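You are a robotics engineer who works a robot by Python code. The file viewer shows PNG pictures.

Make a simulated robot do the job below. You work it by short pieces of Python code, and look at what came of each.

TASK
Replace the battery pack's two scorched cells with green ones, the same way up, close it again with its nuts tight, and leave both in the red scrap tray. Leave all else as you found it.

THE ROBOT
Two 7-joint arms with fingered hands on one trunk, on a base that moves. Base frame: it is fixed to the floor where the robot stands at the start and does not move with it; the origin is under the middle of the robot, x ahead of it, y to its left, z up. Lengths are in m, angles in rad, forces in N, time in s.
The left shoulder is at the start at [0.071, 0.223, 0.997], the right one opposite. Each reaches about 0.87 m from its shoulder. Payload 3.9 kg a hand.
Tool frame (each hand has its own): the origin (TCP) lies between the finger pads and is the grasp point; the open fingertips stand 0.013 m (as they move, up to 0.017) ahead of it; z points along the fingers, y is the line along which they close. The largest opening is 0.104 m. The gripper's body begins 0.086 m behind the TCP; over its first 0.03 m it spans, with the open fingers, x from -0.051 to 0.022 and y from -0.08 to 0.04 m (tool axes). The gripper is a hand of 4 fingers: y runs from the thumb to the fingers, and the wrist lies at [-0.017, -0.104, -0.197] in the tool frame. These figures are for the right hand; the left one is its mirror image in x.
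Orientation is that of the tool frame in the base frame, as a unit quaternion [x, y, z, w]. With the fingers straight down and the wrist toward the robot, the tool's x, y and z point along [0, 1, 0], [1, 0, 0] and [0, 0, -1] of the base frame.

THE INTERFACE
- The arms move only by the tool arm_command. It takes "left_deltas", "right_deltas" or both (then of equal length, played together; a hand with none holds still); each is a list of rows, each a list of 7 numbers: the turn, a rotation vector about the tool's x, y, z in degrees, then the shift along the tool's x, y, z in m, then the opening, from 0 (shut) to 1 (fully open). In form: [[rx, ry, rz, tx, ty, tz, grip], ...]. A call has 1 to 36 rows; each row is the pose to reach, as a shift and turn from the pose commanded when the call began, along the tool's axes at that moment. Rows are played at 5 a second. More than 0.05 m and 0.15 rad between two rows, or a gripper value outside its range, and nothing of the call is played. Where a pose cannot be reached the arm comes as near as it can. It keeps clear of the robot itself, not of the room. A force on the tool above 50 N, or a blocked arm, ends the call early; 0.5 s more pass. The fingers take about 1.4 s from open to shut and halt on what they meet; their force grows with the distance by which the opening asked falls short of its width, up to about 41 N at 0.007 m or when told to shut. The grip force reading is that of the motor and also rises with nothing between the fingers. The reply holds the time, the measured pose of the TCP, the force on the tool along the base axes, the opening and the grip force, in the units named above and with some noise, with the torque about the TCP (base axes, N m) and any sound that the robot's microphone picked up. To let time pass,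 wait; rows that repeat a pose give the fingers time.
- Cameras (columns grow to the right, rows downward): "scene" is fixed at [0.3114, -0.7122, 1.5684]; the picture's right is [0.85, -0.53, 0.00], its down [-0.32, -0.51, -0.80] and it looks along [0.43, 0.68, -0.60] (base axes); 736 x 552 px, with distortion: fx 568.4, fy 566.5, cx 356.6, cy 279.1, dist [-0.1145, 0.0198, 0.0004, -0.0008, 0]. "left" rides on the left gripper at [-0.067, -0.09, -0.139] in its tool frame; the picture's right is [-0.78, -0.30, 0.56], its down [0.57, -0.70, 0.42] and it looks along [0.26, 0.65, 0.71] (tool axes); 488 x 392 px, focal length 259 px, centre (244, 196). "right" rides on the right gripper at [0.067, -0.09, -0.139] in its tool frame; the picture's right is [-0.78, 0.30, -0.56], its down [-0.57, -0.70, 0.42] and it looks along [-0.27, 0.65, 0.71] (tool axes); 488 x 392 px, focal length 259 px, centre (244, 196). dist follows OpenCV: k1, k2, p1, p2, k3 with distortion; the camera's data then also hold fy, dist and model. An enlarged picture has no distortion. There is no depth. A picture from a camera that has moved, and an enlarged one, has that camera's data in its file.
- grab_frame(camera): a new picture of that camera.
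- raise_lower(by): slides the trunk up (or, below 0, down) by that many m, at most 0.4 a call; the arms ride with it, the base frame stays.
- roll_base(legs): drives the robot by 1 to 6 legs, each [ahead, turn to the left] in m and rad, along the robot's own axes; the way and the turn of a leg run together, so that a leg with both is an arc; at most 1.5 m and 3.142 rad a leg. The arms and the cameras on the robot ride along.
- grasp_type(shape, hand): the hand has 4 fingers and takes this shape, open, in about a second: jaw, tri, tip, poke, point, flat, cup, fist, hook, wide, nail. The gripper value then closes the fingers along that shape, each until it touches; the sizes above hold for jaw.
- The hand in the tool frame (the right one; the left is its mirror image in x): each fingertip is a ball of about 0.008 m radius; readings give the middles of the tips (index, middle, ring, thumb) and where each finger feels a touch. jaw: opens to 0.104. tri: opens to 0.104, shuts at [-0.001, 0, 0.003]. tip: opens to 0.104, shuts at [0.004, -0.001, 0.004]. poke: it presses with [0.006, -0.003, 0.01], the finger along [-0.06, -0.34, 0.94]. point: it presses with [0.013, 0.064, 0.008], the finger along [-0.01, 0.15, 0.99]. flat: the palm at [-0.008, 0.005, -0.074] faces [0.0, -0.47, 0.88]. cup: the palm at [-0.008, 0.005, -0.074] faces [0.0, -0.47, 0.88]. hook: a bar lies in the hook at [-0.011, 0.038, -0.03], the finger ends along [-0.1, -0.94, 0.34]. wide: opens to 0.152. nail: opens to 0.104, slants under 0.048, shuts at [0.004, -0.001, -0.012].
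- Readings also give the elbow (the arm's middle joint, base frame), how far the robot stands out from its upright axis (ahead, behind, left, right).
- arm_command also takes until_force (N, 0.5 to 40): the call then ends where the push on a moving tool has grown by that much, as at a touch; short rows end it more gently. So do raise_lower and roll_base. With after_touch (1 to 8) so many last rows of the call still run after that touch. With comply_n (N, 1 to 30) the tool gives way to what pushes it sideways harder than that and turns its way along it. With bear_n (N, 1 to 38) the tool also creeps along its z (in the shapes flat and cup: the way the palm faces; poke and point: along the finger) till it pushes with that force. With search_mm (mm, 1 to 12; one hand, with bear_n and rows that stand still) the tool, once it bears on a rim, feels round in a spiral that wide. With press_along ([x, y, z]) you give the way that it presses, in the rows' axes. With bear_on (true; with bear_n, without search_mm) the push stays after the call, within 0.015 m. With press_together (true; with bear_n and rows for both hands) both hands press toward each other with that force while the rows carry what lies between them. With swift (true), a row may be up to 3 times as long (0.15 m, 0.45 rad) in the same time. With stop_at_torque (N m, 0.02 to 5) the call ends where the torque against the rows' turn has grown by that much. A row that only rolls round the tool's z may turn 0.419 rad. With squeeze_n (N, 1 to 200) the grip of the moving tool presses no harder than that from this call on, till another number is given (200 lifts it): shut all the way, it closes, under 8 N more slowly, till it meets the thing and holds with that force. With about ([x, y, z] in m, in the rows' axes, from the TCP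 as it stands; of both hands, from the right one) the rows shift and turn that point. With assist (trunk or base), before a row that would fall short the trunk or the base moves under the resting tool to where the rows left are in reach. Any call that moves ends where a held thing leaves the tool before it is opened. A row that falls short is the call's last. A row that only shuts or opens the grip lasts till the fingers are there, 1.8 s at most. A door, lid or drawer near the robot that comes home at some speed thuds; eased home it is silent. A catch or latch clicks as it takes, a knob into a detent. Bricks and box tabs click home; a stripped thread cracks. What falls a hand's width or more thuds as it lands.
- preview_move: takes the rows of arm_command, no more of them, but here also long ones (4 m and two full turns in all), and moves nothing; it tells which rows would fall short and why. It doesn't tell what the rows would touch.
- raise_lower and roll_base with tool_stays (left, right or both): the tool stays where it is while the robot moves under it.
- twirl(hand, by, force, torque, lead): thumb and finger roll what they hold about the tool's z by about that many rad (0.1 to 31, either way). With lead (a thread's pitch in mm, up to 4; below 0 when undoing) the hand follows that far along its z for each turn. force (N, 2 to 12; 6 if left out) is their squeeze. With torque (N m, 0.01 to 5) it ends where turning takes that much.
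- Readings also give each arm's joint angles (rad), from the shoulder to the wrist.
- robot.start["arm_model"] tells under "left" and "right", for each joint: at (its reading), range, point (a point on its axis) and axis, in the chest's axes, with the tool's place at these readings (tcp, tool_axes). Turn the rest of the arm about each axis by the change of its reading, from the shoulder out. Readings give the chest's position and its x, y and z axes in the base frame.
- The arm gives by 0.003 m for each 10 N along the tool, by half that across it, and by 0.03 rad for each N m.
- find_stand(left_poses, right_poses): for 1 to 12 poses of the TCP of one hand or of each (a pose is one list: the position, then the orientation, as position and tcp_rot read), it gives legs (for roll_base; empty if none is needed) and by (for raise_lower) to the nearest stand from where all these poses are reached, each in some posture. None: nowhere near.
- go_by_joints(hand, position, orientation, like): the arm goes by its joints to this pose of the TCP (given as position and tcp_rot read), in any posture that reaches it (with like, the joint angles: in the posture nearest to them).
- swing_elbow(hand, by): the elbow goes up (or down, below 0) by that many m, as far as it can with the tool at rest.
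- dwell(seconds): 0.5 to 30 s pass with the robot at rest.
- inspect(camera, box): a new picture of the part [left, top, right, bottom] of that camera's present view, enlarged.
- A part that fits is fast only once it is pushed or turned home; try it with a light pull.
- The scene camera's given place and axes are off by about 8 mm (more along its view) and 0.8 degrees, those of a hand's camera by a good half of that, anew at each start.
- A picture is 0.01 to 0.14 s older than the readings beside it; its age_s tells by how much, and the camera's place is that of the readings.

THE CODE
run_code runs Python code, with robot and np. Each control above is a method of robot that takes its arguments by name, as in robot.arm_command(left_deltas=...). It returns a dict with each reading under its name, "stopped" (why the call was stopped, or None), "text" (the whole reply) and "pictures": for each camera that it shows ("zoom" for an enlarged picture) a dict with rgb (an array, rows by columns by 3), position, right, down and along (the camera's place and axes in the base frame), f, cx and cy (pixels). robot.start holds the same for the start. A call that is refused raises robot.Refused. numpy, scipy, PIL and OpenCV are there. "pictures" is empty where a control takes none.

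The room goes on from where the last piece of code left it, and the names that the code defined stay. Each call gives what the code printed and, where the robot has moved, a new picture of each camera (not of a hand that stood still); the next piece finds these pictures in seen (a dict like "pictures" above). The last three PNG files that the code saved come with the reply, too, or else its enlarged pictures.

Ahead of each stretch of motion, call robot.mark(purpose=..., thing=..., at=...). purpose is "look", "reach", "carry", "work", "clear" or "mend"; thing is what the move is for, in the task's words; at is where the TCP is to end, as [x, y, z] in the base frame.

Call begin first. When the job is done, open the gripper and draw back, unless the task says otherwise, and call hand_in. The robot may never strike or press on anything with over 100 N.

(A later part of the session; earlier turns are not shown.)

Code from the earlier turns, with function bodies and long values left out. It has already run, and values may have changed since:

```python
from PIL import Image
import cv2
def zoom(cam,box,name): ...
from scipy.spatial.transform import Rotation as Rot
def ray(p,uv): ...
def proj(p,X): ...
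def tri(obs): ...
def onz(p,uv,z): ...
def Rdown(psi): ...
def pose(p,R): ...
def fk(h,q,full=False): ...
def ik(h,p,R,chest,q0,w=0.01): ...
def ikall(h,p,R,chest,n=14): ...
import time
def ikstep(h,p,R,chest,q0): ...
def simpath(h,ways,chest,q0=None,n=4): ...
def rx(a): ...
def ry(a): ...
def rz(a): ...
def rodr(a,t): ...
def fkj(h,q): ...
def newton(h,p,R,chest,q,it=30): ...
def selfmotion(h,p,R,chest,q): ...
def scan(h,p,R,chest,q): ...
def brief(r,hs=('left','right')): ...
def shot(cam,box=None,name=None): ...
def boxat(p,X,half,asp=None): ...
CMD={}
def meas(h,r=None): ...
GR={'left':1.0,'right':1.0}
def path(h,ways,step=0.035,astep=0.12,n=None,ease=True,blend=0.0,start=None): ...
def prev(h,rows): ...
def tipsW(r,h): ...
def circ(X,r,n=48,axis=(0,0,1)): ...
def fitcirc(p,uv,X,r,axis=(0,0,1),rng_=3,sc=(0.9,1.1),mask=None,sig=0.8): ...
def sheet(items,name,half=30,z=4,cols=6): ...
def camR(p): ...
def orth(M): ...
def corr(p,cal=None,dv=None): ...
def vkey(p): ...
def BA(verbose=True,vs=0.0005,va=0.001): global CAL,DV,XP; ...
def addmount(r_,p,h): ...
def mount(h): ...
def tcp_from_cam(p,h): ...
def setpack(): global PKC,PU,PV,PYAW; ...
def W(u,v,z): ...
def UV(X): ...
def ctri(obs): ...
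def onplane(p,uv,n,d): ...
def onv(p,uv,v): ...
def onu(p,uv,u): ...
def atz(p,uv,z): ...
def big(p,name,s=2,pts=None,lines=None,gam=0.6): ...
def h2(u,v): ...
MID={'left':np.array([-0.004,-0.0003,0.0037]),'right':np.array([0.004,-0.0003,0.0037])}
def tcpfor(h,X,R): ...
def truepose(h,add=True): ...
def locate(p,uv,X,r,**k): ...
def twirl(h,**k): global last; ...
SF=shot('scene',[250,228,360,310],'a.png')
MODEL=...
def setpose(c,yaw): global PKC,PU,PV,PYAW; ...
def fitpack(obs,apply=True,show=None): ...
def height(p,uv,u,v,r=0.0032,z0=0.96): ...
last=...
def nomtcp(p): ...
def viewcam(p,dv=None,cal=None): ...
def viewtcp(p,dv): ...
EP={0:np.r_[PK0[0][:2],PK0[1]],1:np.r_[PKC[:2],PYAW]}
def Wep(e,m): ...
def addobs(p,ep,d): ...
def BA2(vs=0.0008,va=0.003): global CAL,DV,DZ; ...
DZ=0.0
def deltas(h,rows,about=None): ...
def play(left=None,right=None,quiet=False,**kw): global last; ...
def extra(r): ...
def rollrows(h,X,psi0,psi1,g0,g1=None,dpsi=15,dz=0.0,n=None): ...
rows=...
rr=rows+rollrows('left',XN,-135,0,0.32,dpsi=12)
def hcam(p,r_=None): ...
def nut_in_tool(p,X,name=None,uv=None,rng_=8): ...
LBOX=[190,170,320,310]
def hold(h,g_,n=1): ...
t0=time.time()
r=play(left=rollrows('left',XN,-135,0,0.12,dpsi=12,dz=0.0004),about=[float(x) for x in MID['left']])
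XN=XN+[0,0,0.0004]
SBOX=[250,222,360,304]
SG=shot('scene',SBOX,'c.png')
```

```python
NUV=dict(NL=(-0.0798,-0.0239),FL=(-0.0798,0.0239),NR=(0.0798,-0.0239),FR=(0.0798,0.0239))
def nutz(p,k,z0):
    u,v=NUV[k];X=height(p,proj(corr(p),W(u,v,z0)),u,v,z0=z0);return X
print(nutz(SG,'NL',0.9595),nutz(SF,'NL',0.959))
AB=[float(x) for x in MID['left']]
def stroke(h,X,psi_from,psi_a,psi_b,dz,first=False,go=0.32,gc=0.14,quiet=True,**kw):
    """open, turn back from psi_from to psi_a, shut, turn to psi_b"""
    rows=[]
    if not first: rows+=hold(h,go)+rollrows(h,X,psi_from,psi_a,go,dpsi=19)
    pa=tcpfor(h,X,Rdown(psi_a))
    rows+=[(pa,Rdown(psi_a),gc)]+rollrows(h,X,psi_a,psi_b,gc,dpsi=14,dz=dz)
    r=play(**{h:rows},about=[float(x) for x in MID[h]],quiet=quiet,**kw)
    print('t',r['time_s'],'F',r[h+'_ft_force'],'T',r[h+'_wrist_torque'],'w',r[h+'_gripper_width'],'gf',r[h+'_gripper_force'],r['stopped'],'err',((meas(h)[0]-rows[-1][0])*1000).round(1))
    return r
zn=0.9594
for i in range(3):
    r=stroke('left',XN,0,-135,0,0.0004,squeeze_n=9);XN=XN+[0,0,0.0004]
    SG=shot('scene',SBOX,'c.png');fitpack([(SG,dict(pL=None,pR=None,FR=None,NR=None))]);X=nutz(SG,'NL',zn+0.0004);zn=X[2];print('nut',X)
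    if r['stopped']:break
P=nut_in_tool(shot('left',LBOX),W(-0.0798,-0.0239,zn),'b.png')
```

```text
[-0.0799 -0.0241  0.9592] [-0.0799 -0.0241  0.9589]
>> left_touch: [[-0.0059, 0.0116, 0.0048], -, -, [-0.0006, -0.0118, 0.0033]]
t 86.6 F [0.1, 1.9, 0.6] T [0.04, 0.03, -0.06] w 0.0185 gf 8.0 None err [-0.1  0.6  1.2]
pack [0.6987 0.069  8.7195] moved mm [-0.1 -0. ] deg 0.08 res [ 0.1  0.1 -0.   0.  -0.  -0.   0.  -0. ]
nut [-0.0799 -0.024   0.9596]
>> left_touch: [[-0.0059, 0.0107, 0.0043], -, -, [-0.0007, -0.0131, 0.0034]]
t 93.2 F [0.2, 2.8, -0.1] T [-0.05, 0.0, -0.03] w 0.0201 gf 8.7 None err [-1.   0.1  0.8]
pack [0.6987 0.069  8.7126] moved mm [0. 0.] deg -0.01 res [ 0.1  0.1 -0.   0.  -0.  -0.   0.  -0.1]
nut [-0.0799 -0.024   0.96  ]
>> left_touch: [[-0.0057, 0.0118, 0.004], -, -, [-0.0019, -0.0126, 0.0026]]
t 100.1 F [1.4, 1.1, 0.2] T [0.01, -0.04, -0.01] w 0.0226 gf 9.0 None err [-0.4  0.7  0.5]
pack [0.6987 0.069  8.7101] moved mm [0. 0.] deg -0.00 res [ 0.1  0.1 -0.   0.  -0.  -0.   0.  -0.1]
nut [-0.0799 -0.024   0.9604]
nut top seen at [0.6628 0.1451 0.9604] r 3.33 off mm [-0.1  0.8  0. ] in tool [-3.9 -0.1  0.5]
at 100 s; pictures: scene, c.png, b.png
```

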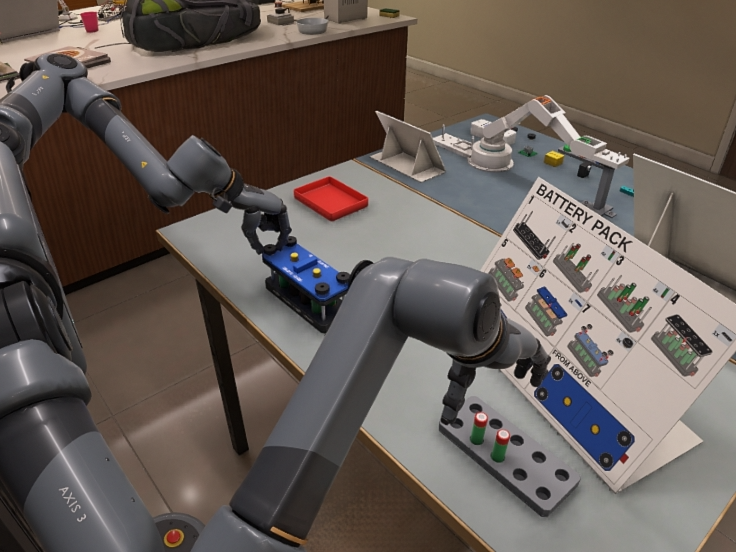

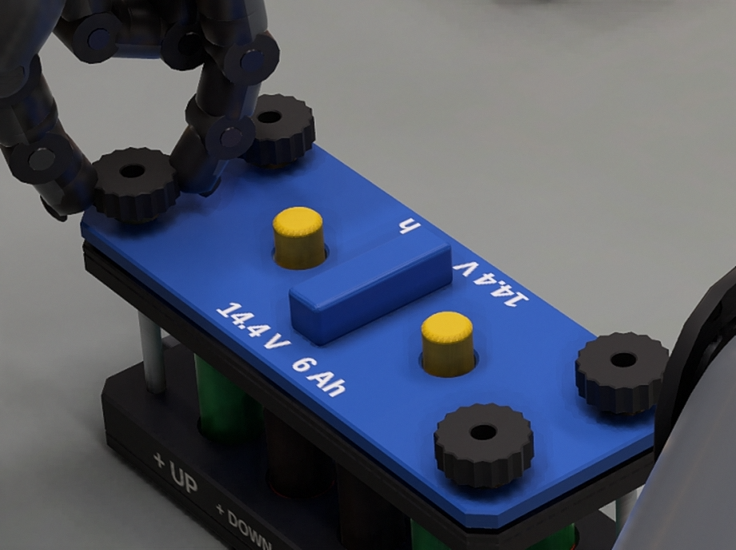

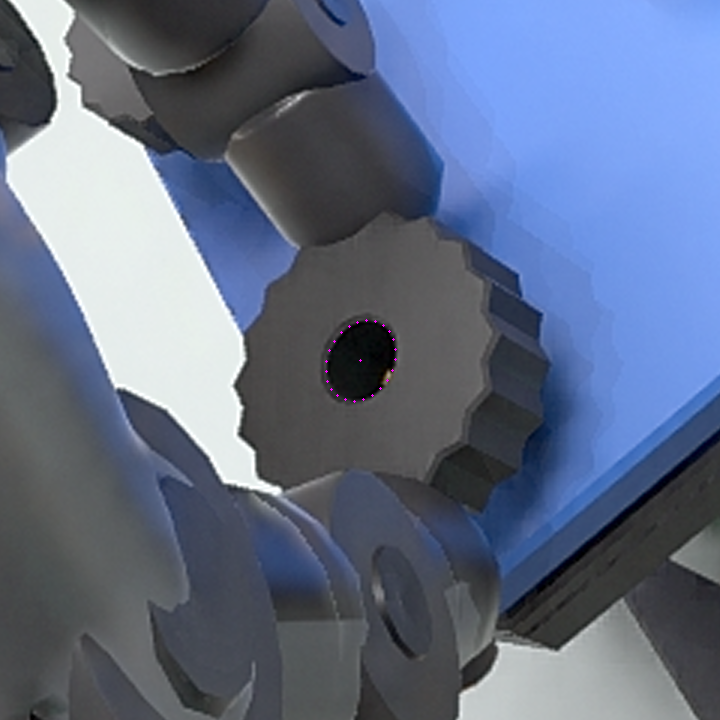

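```python
def undo_loop(k,nmax,psi_a,psi_b,feats,first=False,pull=0.0008):
    global XN,zn
    lead=abs(psi_b-psi_a)/360*0.001
    for i in range(nmax):
        XN=np.r_[XN[:2],zn-0.0037]
        r=stroke('left',XN,psi_b,psi_a,psi_b,lead+pull,first=first and i==0,squeeze_n=9)
        SG=shot('scene',SBOX,'c.png');fitpack([(SG,{f:None for f in feats})]);X=nutz(SG,k,zn+lead);print('nut',X,'rise %.2f'%((X[2]-zn)*1000))
        free=X[2]-zn>lead+0.0004;zn=X[2]
        if r['stopped'] or free:return free
    return False
print(undo_loop('NL',4,-135,0,['pL','pR','FR','NR']))
P=nut_in_tool(shot('left',LBOX),W(-0.0798,-0.0239,zn),'b.png')
```

```text
>> left_touch: [[-0.0058, 0.0119, 0.0042], -, -, [-0.0023, -0.013, 0.0025]]
t 106.9 F [-1.2, -0.1, -1.7] T [0.0, -0.01, -0.05] w 0.0203 gf 4.5 None err [-0.3  1.2 -0.3]
pack [0.6987 0.069  8.7215] moved mm [-0. -0.] deg 0.01 res [ 0.1  0.1 -0.   0.  -0.  -0.   0.  -0.1]
nut [-0.0799 -0.0241  0.9607] rise 0.36
>> left_touch: [[-0.0062, 0.0109, 0.0036], -, -, [-0.0012, -0.0126, 0.0015]]
t 114.2 F [0.4, 2.0, 0.4] T [-0.01, -0.01, 0.02] w 0.0209 gf 8.9 None err [1.  1.7 0.2]
pack [0.6987 0.069  8.6758] moved mm [0. 0.] deg -0.05 res [ 0.  0. -0.  0. -0. -0.  0. -0.]
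nut [-0.0799 -0.024   0.9611] rise 0.38
>> left_touch: [[-0.0059, 0.0112, 0.0035], -, -, [-0.0008, -0.0127, 0.0033]]
t 120.8 F [0.8, 1.2, -1.2] T [-0.02, -0.04, -0.03] w 0.018 gf 9.3 None err [-1.  -1.1  1.4]
pack [0.6987 0.069  8.6773] moved mm [-0. -0.] deg 0.00 res [ 0.  0. -0.  0. -0. -0.  0. -0.]
nut [-0.0799 -0.024   0.9615] rise 0.36
>> left_touch: [[-0.0056, 0.0108, 0.0041], -, -, [-0.0008, -0.014, 0.0023]]
t 127.6 F [1.3, 3.8, -0.2] T [0.02, -0.03, -0.01] w 0.0198 gf 8.9 None err [0.5 0.1 0.5]
pack [0.6986 0.0691 8.7765] moved mm [-0.1  0. ] deg 0.10 res [ 0.   0.1 -0.   0.  -0.   0.   0.  -0.1]
nut [-0.0799 -0.024   0.9618] rise 0.36
False
nut top seen at [0.6625 0.1446 0.9618] r 3.29 off mm [-0.3  0.3  0. ] in tool [-3.7 -1.2  0.7]
at 128 s; pictures: scene, c.png, b.png
```

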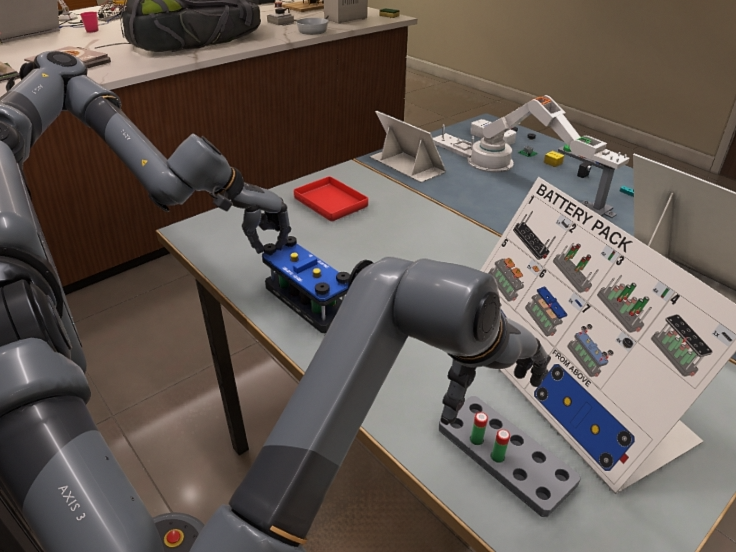

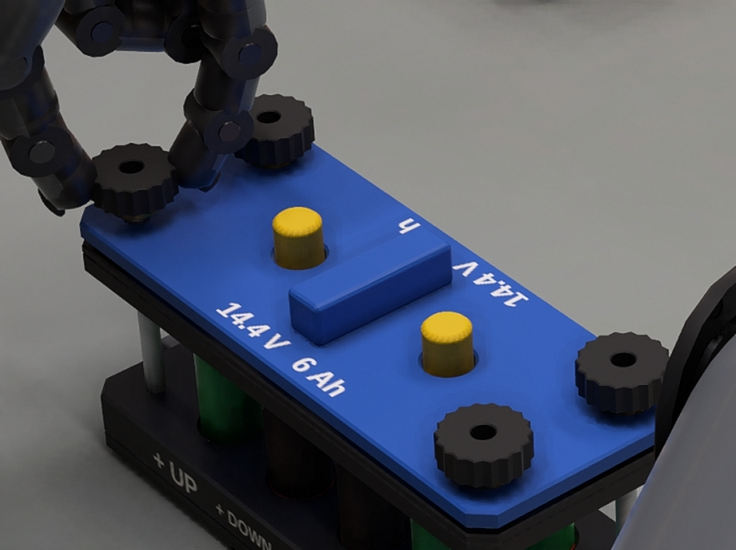

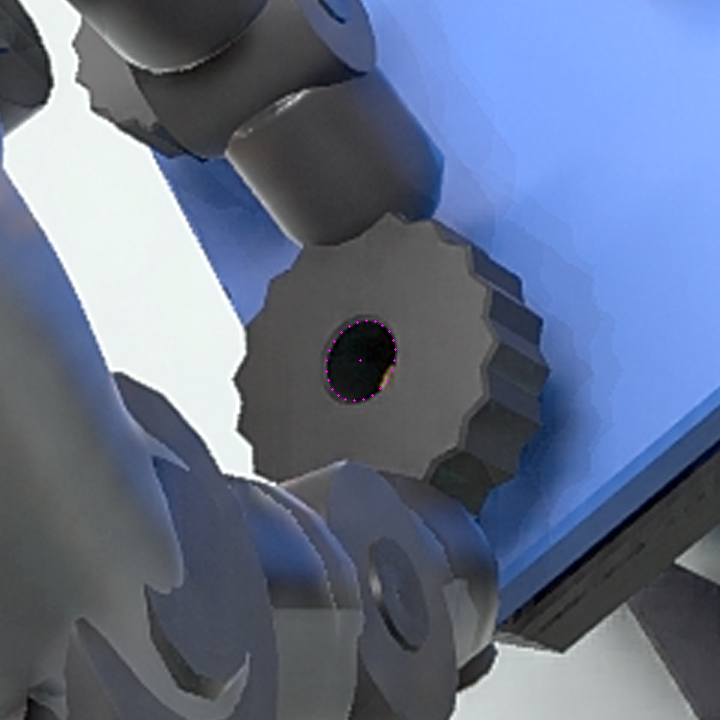

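```python
print(undo_loop('NL',4,-135,0,['pL','pR','FR','NR']))
P=nut_in_tool(shot('left',LBOX),W(-0.0798,-0.0239,zn),'b.png')
```

```text
>> left_touch: [[-0.0082, 0.0109, 0.0045], -, -, [-0.0008, -0.0138, 0.0033]]
t 134.7 F [-0.4, 5.4, -1.3] T [0.03, 0.0, -0.06] w 0.0196 gf 9.1 None err [-2.   0.4  0.2]
pack [0.6974 0.0688 9.7357] moved mm [-1.2 -0.3] deg 0.96 res [ 0.   0.1 -0.   0.  -0.  -0.   0.  -0. ]
nut [-0.0798 -0.024   0.9622] rise 0.35
>> left_touch: [[-0.0066, 0.0098, 0.0042], -, -, [0.0009, -0.0133, 0.0025]]
t 142.2 F [-3.9, 4.3, -0.3] T [0.03, 0.0, -0.07] w 0.0211 gf 9.1 None err [-1.6  1.7 -0.2]
pack [0.6973 0.0687 9.7723] moved mm [-0.  -0.1] deg 0.04 res [ 0.  0. -0.  0. -0. -0. -0. -0.]
nut [-0.0798 -0.024   0.9625] rise 0.31
>> left_touch: [[-0.0067, 0.0103, 0.0024], -, -, [0.0003, -0.0132, 0.002]]
t 149.6 F [-2.0, 2.8, 0.3] T [0.02, -0.04, -0.04] w 0.0225 gf 8.8 None err [-1.9 -0.2  0.2]
pack [0.6973 0.0687 9.7764] moved mm [ 0. -0.] deg 0.00 res [ 0.  0. -0.  0. -0. -0.  0. -0.]
nut [-0.0798 -0.024   0.9629] rise 0.38
>> left_touch: [[-0.0062, 0.0111, 0.0047], -, -, [-0.0012, -0.0131, 0.0019]]
t 156.5 F [-2.2, 1.7, -0.3] T [-0.01, 0.01, -0.01] w 0.0215 gf 8.6 None err [-2.8 -0.1  0.4]
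pack [0.6974 0.0687 9.7423] moved mm [ 0.1 -0. ] deg -0.03 res [ 0.  0. -0.  0. -0. -0.  0. -0.]
nut [-0.0796 -0.0236  0.9638] rise 0.95
True
nut top seen at [0.6592 0.144  0.9638] r 3.43 off mm [-1.2  0.7  0. ] in tool [-4.8 -1.7  0.8]
at 156 s; pictures: scene, c.png, b.png
```

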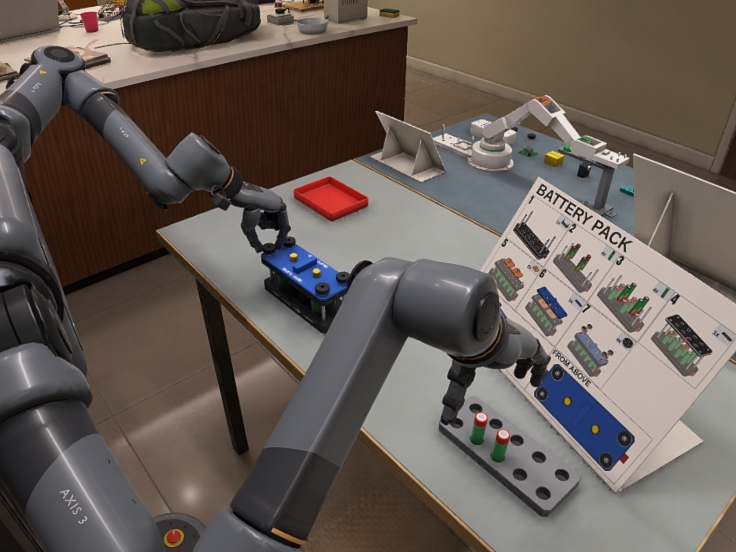

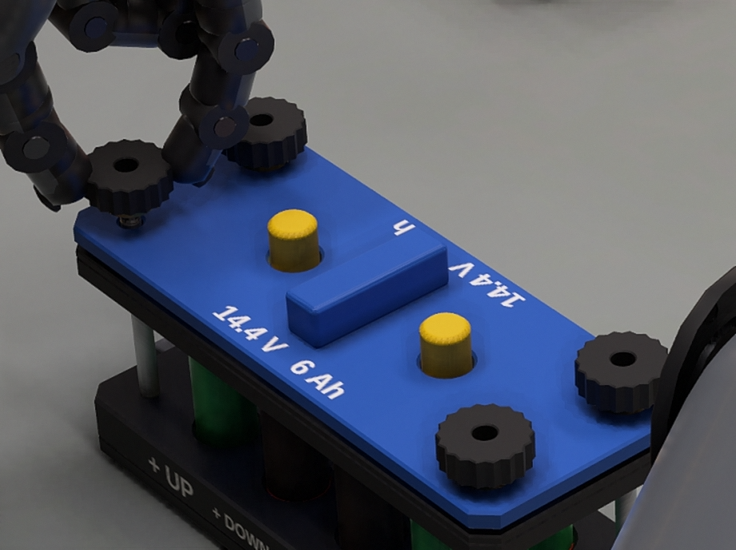

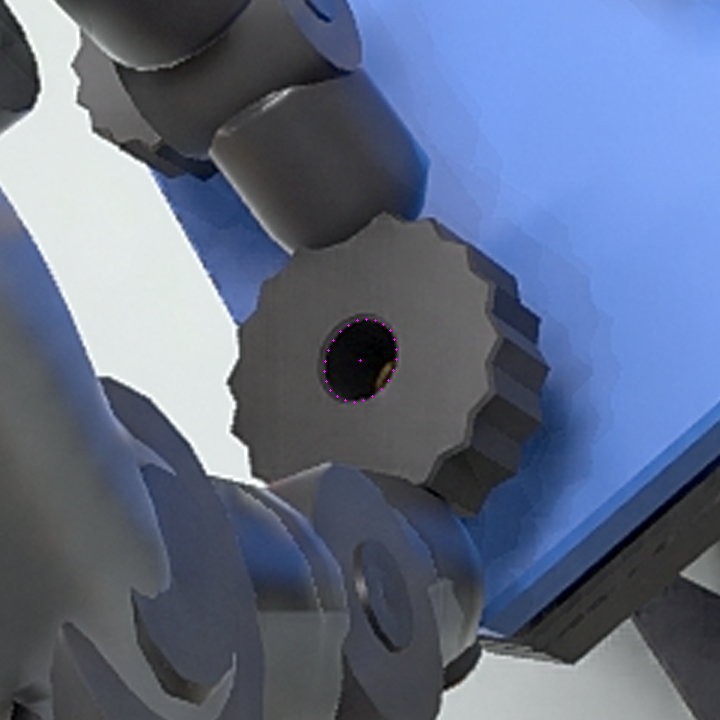

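```python
PARK=dict(NL=np.array([0.685,0.228]),FL=np.array([0.748,0.238]),NR=np.array([0.682,-0.128]),FR=np.array([0.745,-0.120]))
ZT=0.8648
R=Rdown(0);p0=CMD['left'][0]
tg=tcpfor('left',[*PARK['NL'],ZT+0.014-0.0032],R)
robot.mark(purpose='carry',thing='nut',at=tg.tolist())
r=play(left=path('left',[(p0+[0,0,0.008],R,None)],n=2),until_force=2.0)
shot('scene',SBOX,'a.png');
```

```text
left err mm [-0.1 -1.6  0.8] deg [0. 0. 0.]
left [0.6633 0.1467 0.9729] F [0.6, 0.4, 0.7] T [0.02, 0.04, 0.0] w 0.0236 gf 4.1 q [1.372, 1.428, -1.635, 2.456, 0.695, -1.124, 1.618]
stopped: None t 158.0
>> left_touch: [[-0.007, 0.0121, 0.0044], -, -, [-0.0025, -0.011, 0.0016]]
at 158 s; pictures: scene, left, a.png
```

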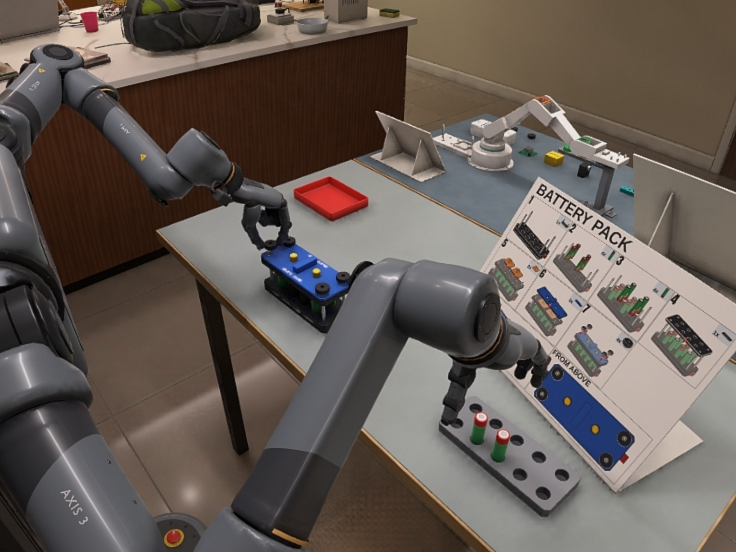

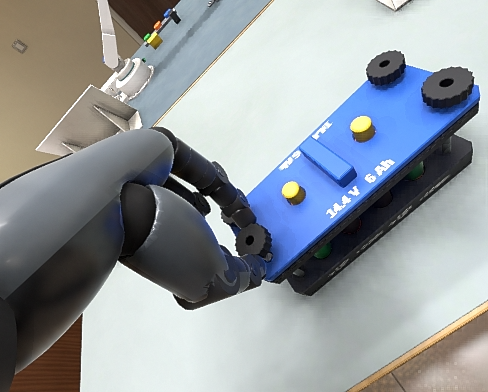

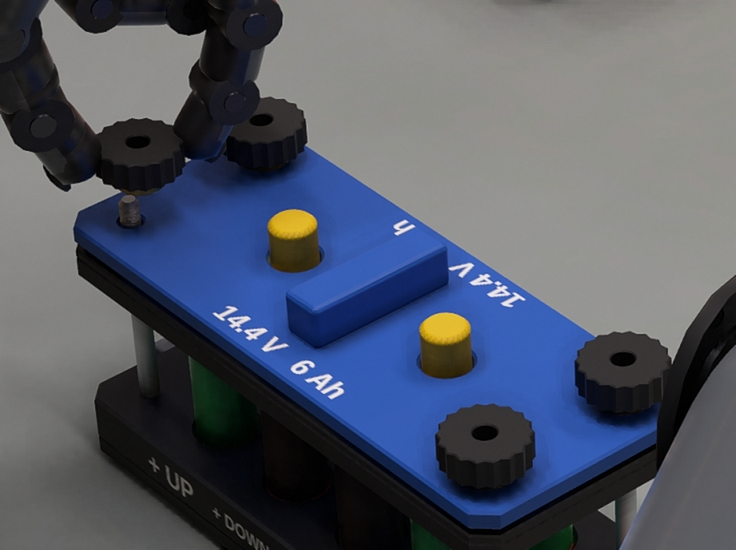

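```python
p0=CMD['left'][0]
r=play(left=path('left',[(p0+[0,0.012,0.008],R,0.08),([tg[0],tg[1]-0.005,0.975],R,None),(tg+[0,0,0.008],R,None)],step=0.028,blend=0.8))
r=play(left=path('left',[(tg+[0,0,-0.004],R,None)],n=5,ease=False),until_force=1.5)
SN=shot('scene',[215,195,305,265],'a.png');LN=shot('left',LBOX,'b.png')
```

```text
left err mm [-1.2  0.3  0.6] deg [0. 0. 0.]
left [0.6841 0.2323 0.8879] F [-0.4, 0.0, 0.4] T [-0.02, 0.01, 0.0] w 0.0236 gf 4.0 q [1.14, 1.511, -1.695, 2.272, 0.454, -0.843, 1.573]
stopped: None t 160.0
>> left_touch: [[-0.0074, 0.0116, 0.0041], -, -, [-0.0022, -0.0107, 0.0018]]
left err mm [-1.3  0.8 -0.4] deg [0. 0. 0.]
left [0.684  0.2328 0.8749] F [0.4, 0.2, 0.1] T [-0.05, -0.01, -0.01] w 0.0236 gf 4.2 q [1.134, 1.487, -1.728, 2.241, 0.408, -0.824, 1.604]
stopped: None t 161.3
>> left_touch: [[-0.0062, 0.0129, 0.0036], -, -, [-0.0011, -0.0109, 0.0029]]
at 161 s; pictures: scene, left, a.png, b.png
```

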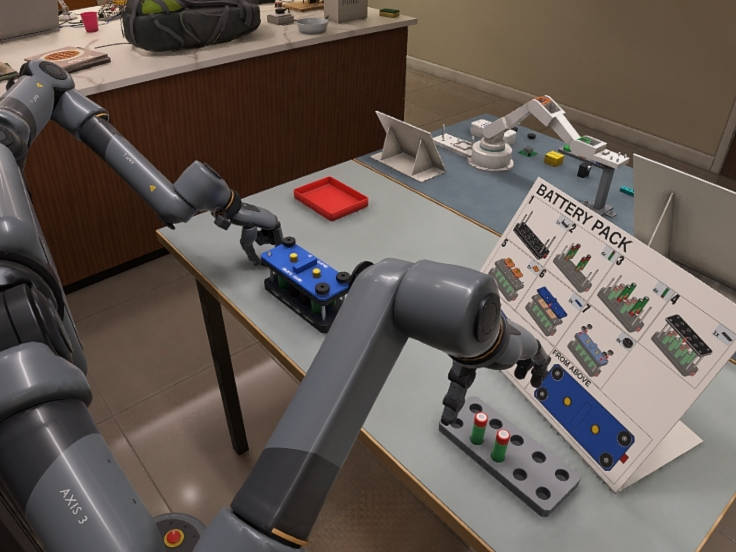

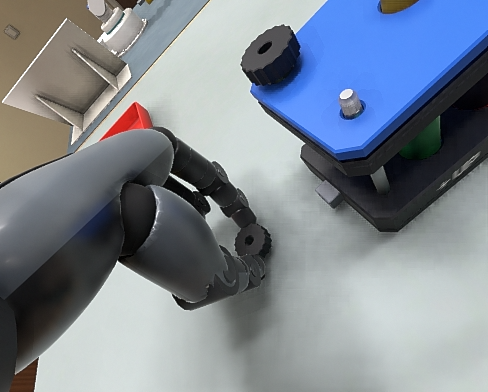

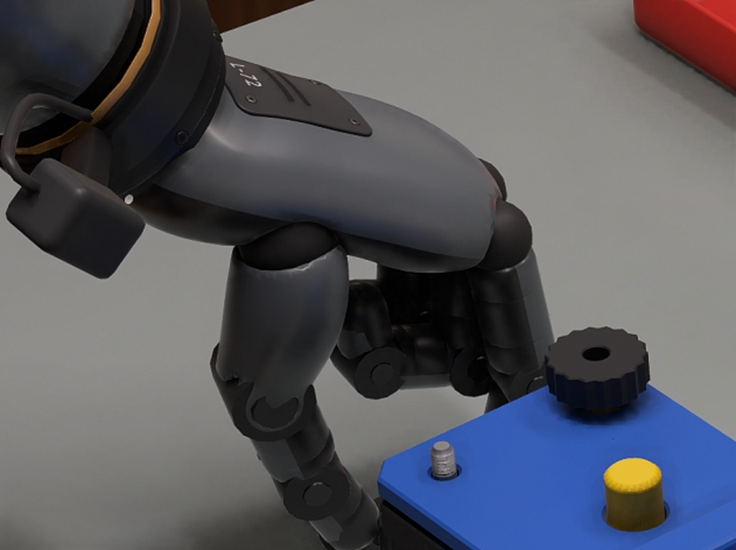

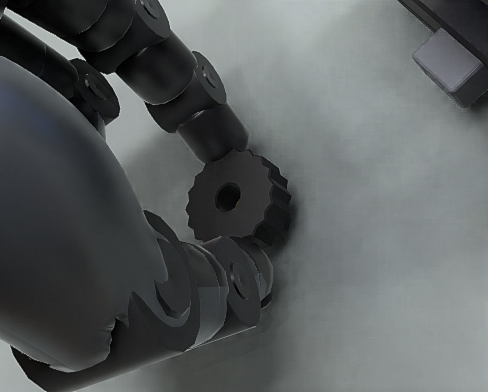

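```python
r=play(left=path('left',[(CMD['left'][0]+[0,0,-0.008],R,None)],n=5,ease=False),until_force=1.5)
LN=shot('left',LBOX,'b.png')
```

```text
left err mm [-1.6  0.5  7.4] deg [0. 0. 0.]
left [0.6837 0.2325 0.8747] F [0.0, 0.0, 1.4] T [-0.04, 0.03, 0.02] w 0.0237 gf 4.5 q [1.129, 1.485, -1.726, 2.238, 0.407, -0.822, 1.606]
stopped: stopped in row 3 (left hand): the force on the tool changed by as much as was asked; the commanded pose now lies on the row's line, as far along as the tool got t 162.4
>> left_touch: [[-0.0071, 0.0118, 0.0044], -, -, [-0.0013, -0.011, 0.0018]]
>> stopped in row 3 (left hand): the force on the tool changed by as much as was asked; the commanded pose now lies on the row's line, as far along as the tool got
at 162 s; pictures: scene, b.png
```

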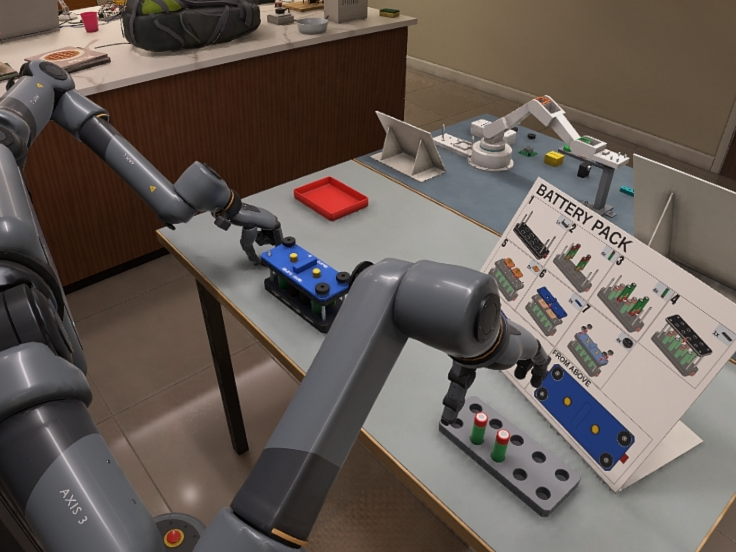

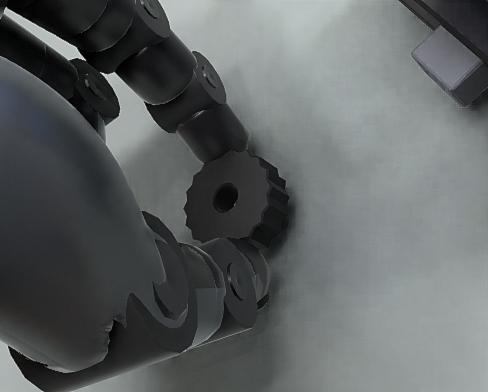

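```python
ZT=0.861
def play(left=None,right=None,quiet=False,sync=0.0,**kw):
    global last
    a={};rows={'left':left,'right':right};start=dict(CMD)
    n=max(len(x) for x in rows.values() if x)
    for h,x in rows.items():
        if x: rows[h]=x+[x[-1]]*(n-len(x));a[h+'_deltas']=deltas(h,rows[h],kw.get('about'))
    r=robot.arm_command(**a,**kw);last=r
    for h,x in rows.items():
        if x:
            GR[h]=x[-1][2];p,R=meas(h)
            if r['stopped']:
                pts=[start[h]+(0,)]+x;best=None
                for A,B in zip(pts[:-1],pts[1:]):
                    d=np.r_[B[0]-A[0],0.1*Rot.from_matrix(B[1]@A[1].T).as_rotvec()];e=np.r_[p-A[0],0.1*Rot.from_matrix(R@A[1].T).as_rotvec()]
                    s=np.clip(e@d/max(d@d,1e-14),0,1);dist=np.linalg.norm(e-s*d)
                    if best is None or dist<best[0]: best=(dist,A[0]+s*d[:3],Rot.from_rotvec(s*d[3:]*10).as_matrix()@A[1],B[2])
                CMD[h]=(best[1],best[2]);GR[h]=best[3]
            elif 'bear_n' in kw or 'comply_n' in kw: CMD[h]=(p,x[-1][1])
            else: CMD[h]=(x[-1][0]+sync*(p-x[-1][0]),x[-1][1])
            if not quiet: print(h,'err mm',((p-x[-1][0])*1000).round(1),'deg',Rot.from_matrix(R@x[-1][1].T).as_rotvec(degrees=True).round(2))
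    if not quiet: brief(r,[h for h in rows if rows[h]])
    extra(r)
    return r
CMD['left']=(np.array([0.6853-0.0009,0.232+0.0004,0.8745]),Rdown(0))
PARKT={'NL':CMD['left'][0].copy()}
robot.mark(purpose='clear',thing='nut',at=(CMD['left'][0]+[0,0,0.05]).tolist())
p0=CMD['left'][0]
r=play(left=hold('left',0.33)+path('left',[(p0+[0,0.003,0.05],Rdown(0),0.33)],n=3,start=CMD['left'])[0:0]+[(p0+[0,0.001*i,z],Rdown(0),0.33) for i,z in enumerate((0.01,0.03,0.055))])
LNp=shot('left',[200,190,330,320],'a.png')
XN=W(*NUV['FL'],0.9547);RS=Rdown(-150);g=tcpfor('left',XN,RS)
robot.mark(purpose='reach',thing='nut',at=g.tolist())
rows=path('left',[([0.695,0.215,0.985],Rdown(-40),0.34),(g+[0,0.005,0.035],Rdown(-125),0.34),(g+[0,0,0.016],RS,0.34)],astep=0.135,blend=1.0)
print(robot.preview_move(left_deltas=deltas('left',rows))['text'])
r=play(left=rows,sync=0.35)
P=nut_in_tool(shot('left',LBOX),W(*NUV['FL'],0.9584),'b.png')
```

```text
left err mm [-0.3  1.   0.7] deg [0. 0. 0.]
left [0.6841 0.2354 0.9302] F [-0.5, -0.2, -0.3] T [0.03, 0.01, 0.04] w 0.0328 gf 0.1 q [1.225, 1.585, -1.67, 2.339, 0.592, -0.867, 1.491]
stopped: None t 164.6
every row is in reach
left fingertips at the last pose, as now bent (base frame): [[0.684, 0.143, 0.971], [0.719, 0.14, 1.021], [0.731, 0.125, 1.029], [0.732, 0.161, 0.972]]
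left err mm [ 0.8  0.6 -0.1] deg [0.41 0.03 0.25]
left [0.71   0.1484 0.9743] F [0.1, 0.7, 0.4] T [-0.01, 0.01, 0.0] w 0.0345 gf 0.2 q [1.44, 0.908, -1.361, 1.391, 2.272, -1.66, -1.85]
stopped: None t 169.2
nut top seen at [0.707  0.1511 0.9584] r 3.37 off mm [-0.4 -0.3  0. ] in tool [-3.4  0.7 15.6]
at 169 s; pictures: scene, left, a.png, b.png
```

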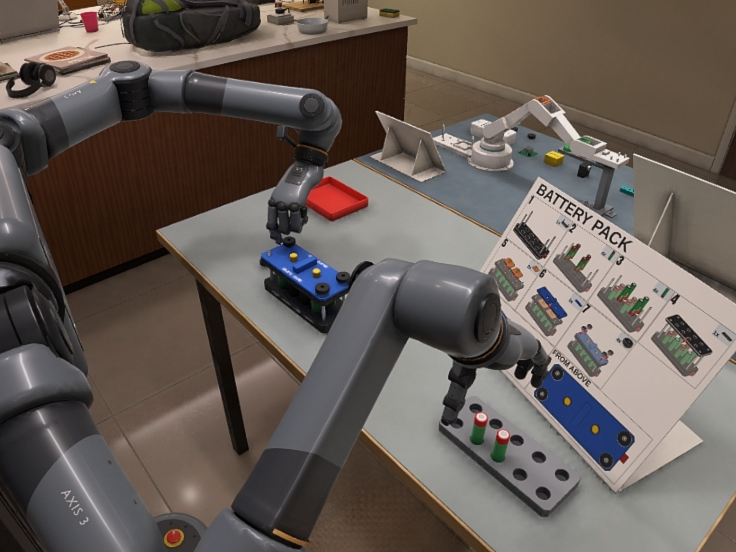

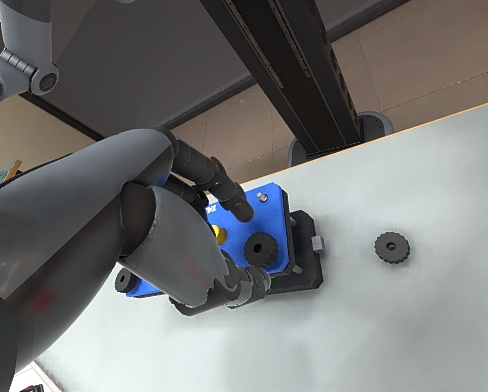

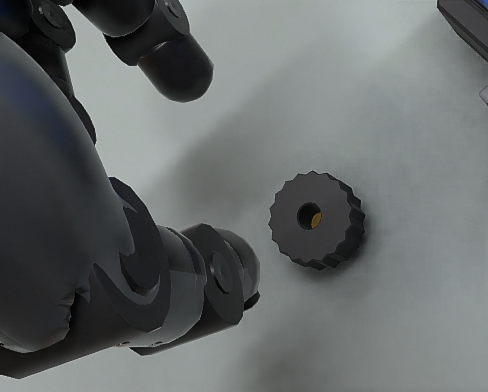

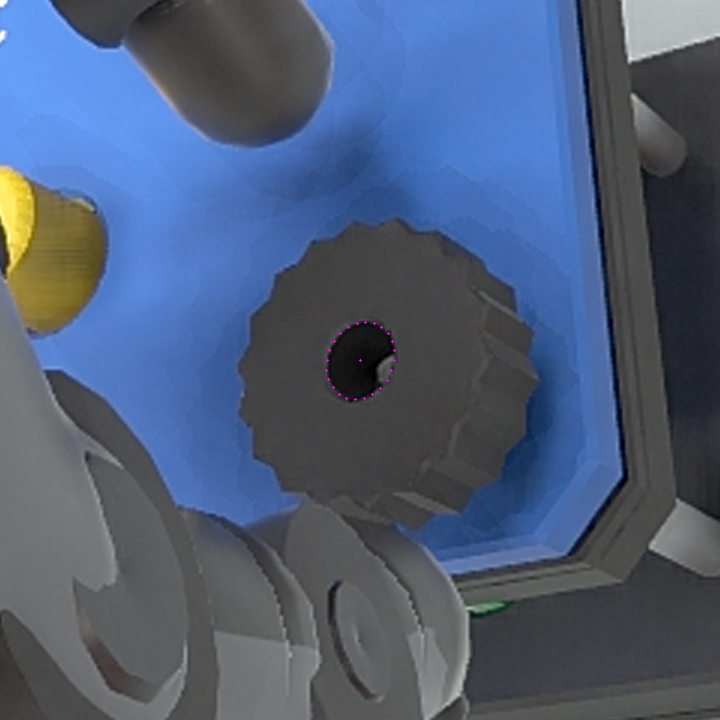

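```python
LNq=shot('left',[365,222,420,272])
MID['left']=np.array([-0.0041,-0.0007,0.0037]);AB=[float(x) for x in MID['left']]
g=tcpfor('left',XN,RS)
robot.mark(purpose='work',thing='nut',at=g.tolist())
r=play(left=path('left',[(g,RS,0.30)],n=2)+[(g,RS,0.0)],squeeze_n=20)
LG0=shot('left',LBOX,'a.png')
ps=-150
for d in (3,3,3,3,4):
    r=play(left=rollrows('left',XN,ps,ps+d,0.0,n=1),about=AB,quiet=True);ps+=d
    print(ps,r['left_wrist_torque'],r['left_ft_force'],r['left_gripper_force'])
LG1=shot('left',LBOX,'b.png')
SG=shot('scene',SBOX,'c.png');fitpack([(SG,dict(pL=None,pR=None,FR=None,NR=None))])
```

```text
left err mm [-1.6  0.9  0.1] deg [0.31 0.08 0.51]
left [0.7073 0.1484 0.9585] F [-0.5, 1.5, -0.6] T [-0.01, -0.01, 0.09] w 0.0204 gf 19.9 q [1.414, 0.894, -1.375, 1.388, 2.255, -1.63, -1.862]
stopped: None t 171.8
>> left_touch: [[-0.0078, 0.011, 0.0039], -, -, [0.0007, -0.0128, 0.0021]]
>> left_touch: [[-0.0085, 0.01, 0.0046], -, -, [0.0029, -0.0116, 0.0022]]
-147 [-0.04, 0.02, 0.07] [-0.5, 1.9, 0.0] 20.4
>> left_touch: [[-0.0082, 0.0101, 0.0047], -, -, [0.0011, -0.0118, 0.0024]]
-144 [-0.03, 0.02, -0.01] [-1.9, 3.5, 0.5] 20.3
>> left_touch: [[-0.0076, 0.0108, 0.0029], -, -, [0.0029, -0.0123, 0.0018]]
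-141 [-0.02, 0.03, -0.07] [0.1, 3.8, 0.0] 19.9
>> left_touch: [[-0.0069, 0.0115, 0.0024], -, -, [0.0009, -0.0119, 0.0019]]
-138 [-0.01, 0.01, -0.08] [-0.1, 3.3, -0.1] 20.0
>> left_touch: [[-0.0059, 0.0105, 0.0031], -, -, [0.0005, -0.0121, 0.0012]]
-134 [0.0, 0.01, -0.1] [1.1, 2.1, 0.5] 20.4
pack [0.6988 0.0684 8.7301] moved mm [ 1.4 -0.4] deg -1.01 res [ 0.1  0.1 -0.   0.  -0.  -0.   0.  -0. ]
at 175 s; pictures: scene, left, a.png, b.png, c.png
```

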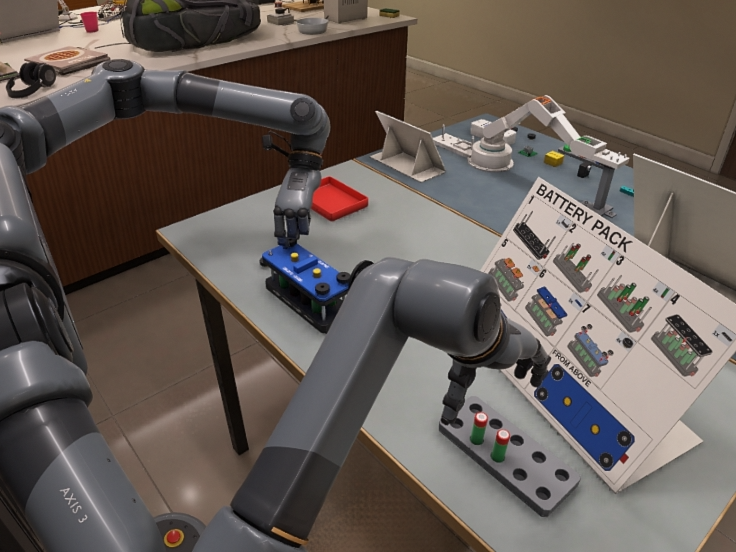

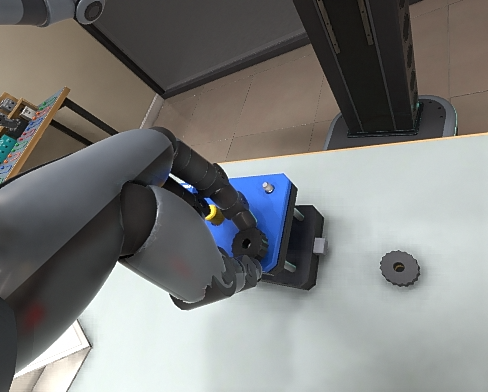

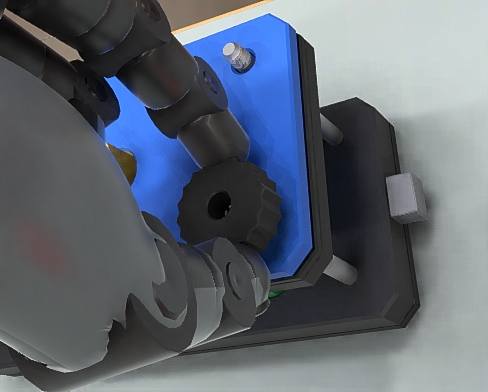

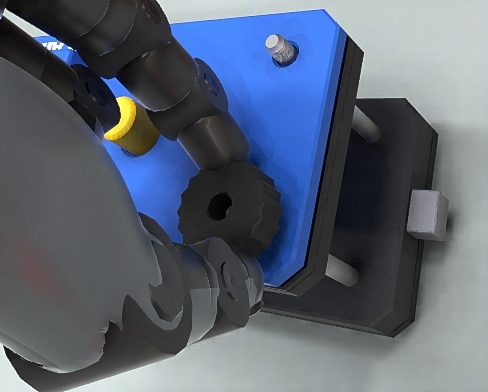

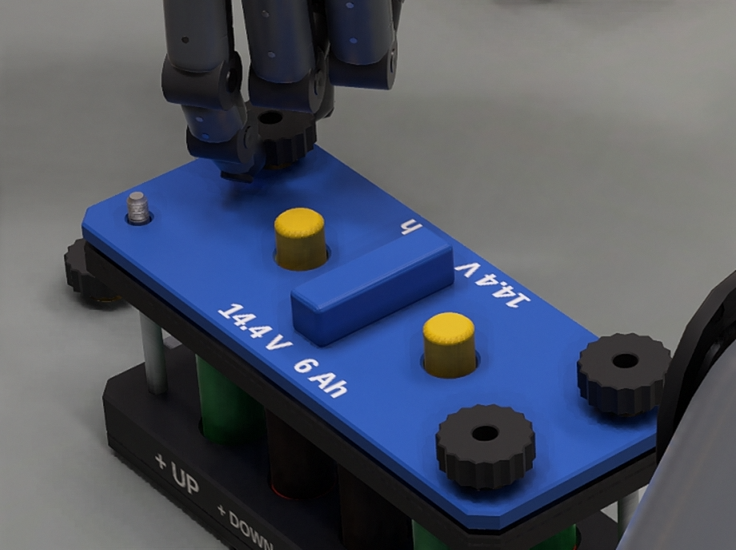

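```python
for d in (5,6,8,12):
    r=play(left=rollrows('left',XN,ps,ps+d,0.0,n=1 if d<8 else 2),about=AB,quiet=True);ps+=d
    print(ps,r['left_wrist_torque'],r['left_ft_force'],r['left_gripper_force'])
LG2=shot('left',LBOX,'a.png')
SG=shot('scene',SBOX);fitpack([(SG,dict(pL=None,pR=None,FR=None,NR=None))])
print(W(*NUV['FL'],0.9547)-XN)
print(robot.preview_move(left_deltas=deltas('left',rollrows('left',XN,ps,30,0.0,dpsi=8)))['text'])
sheet([(p,np.array([225.,205]),np.zeros((0,2))) for p in(LG0,LG1,LG2)],'b.png',half=70,z=3,cols=3)
```

```text
>> left_touch: [[-0.007, 0.0098, 0.0022], -, -, [-0.0003, -0.0132, 0.0022]]
-129 [0.0, 0.01, -0.07] [0.6, 1.3, 0.0] 20.3
>> left_touch: [[-0.0066, 0.0105, 0.0031], -, -, [0.0001, -0.0124, 0.0026]]
-123 [-0.01, 0.02, -0.08] [-0.3, 0.8, 0.4] 19.9
>> left_touch: [[-0.0069, 0.0103, 0.0031], -, -, [0.0003, -0.0134, 0.0021]]
-115 [-0.03, 0.0, -0.08] [0.0, 0.6, 0.3] 20.3
>> left_touch: [[-0.0072, 0.0105, 0.0023], -, -, [-0.0016, -0.0128, 0.0015]]
-103 [-0.01, 0.0, -0.07] [1.5, -0.1, -0.4] 19.7
pack [0.6982 0.0684 9.1441] moved mm [-0.6  0. ] deg 0.41 res [ 0.   0.1 -0.   0.  -0.   0.   0.  -0.1]
[ 0.0017 -0.0004  0.    ]
every row is in reach
left fingertips at the last pose, as now bent (base frame): [[0.723, 0.156, 0.956], [0.699, 0.163, 1.016], [0.688, 0.179, 1.023], [0.691, 0.146, 0.957]]
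at 178 s; pictures: scene, left, a.png, b.png
```

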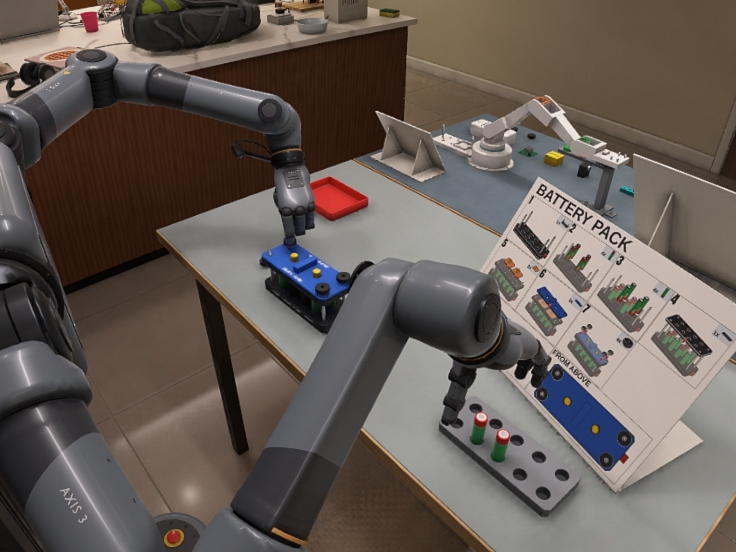

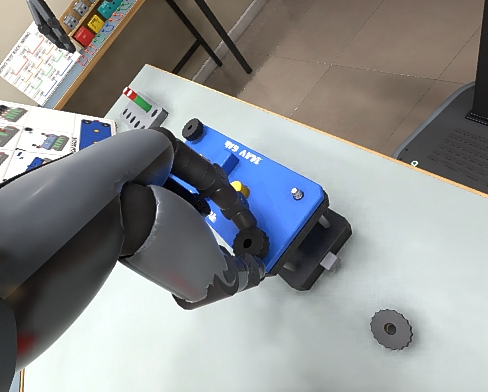

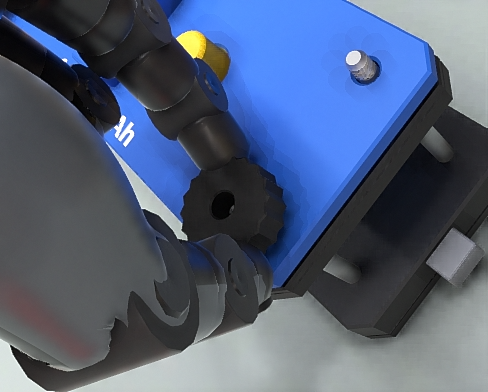

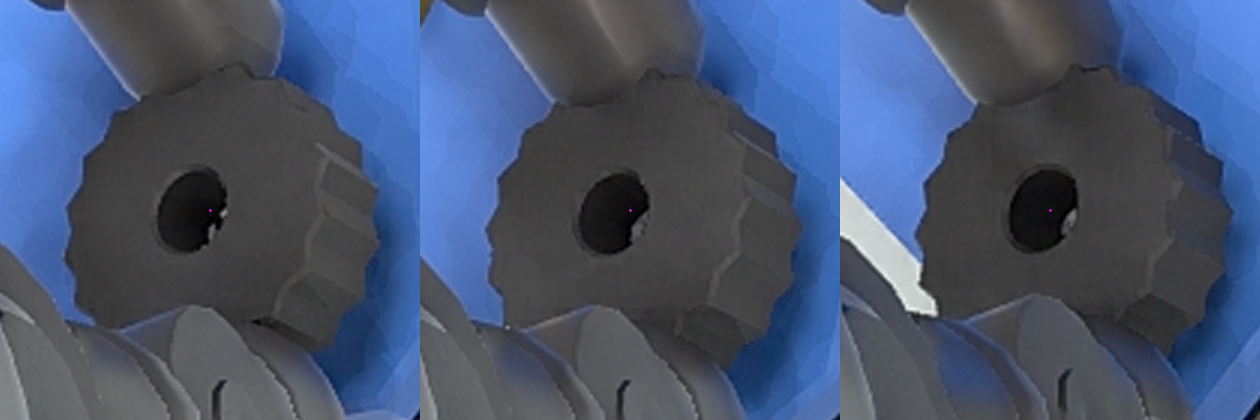

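```python
def topview(p,X,half=0.018,n=300,frame=None):
    q=corr(p) if 'tcp' not in p else p;s=np.linspace(-half,half,n);A,B=np.meshgrid(s,s)
    e1,e2=(np.array([0,-1.,0]),np.array([-1.,0,0])) if frame is None else frame
    P=X+A.reshape(-1,1)*e1+B.reshape(-1,1)*e2;uv=proj(q,P).reshape(n,n,2).astype(np.float32)
    return cv2.remap(p['rgb'],uv[...,0],uv[...,1],cv2.INTER_CUBIC)
T=[]
for p in (LG0,LG1,LG2):
    q=corr(p);X=W(*NUV['FL'],0.9584);c,rr,Q=fitcirc(q,(221,204),X,0.0032,rng_=4);X=onz(q,c,0.9584)
    t=(255*(topview(p,X,n=400)/255.)**0.5).astype(np.uint8);T.append(t)
Image.fromarray(np.hstack(T)).save('a.png')
```

```text
at 178 s; pictures: a.png
```

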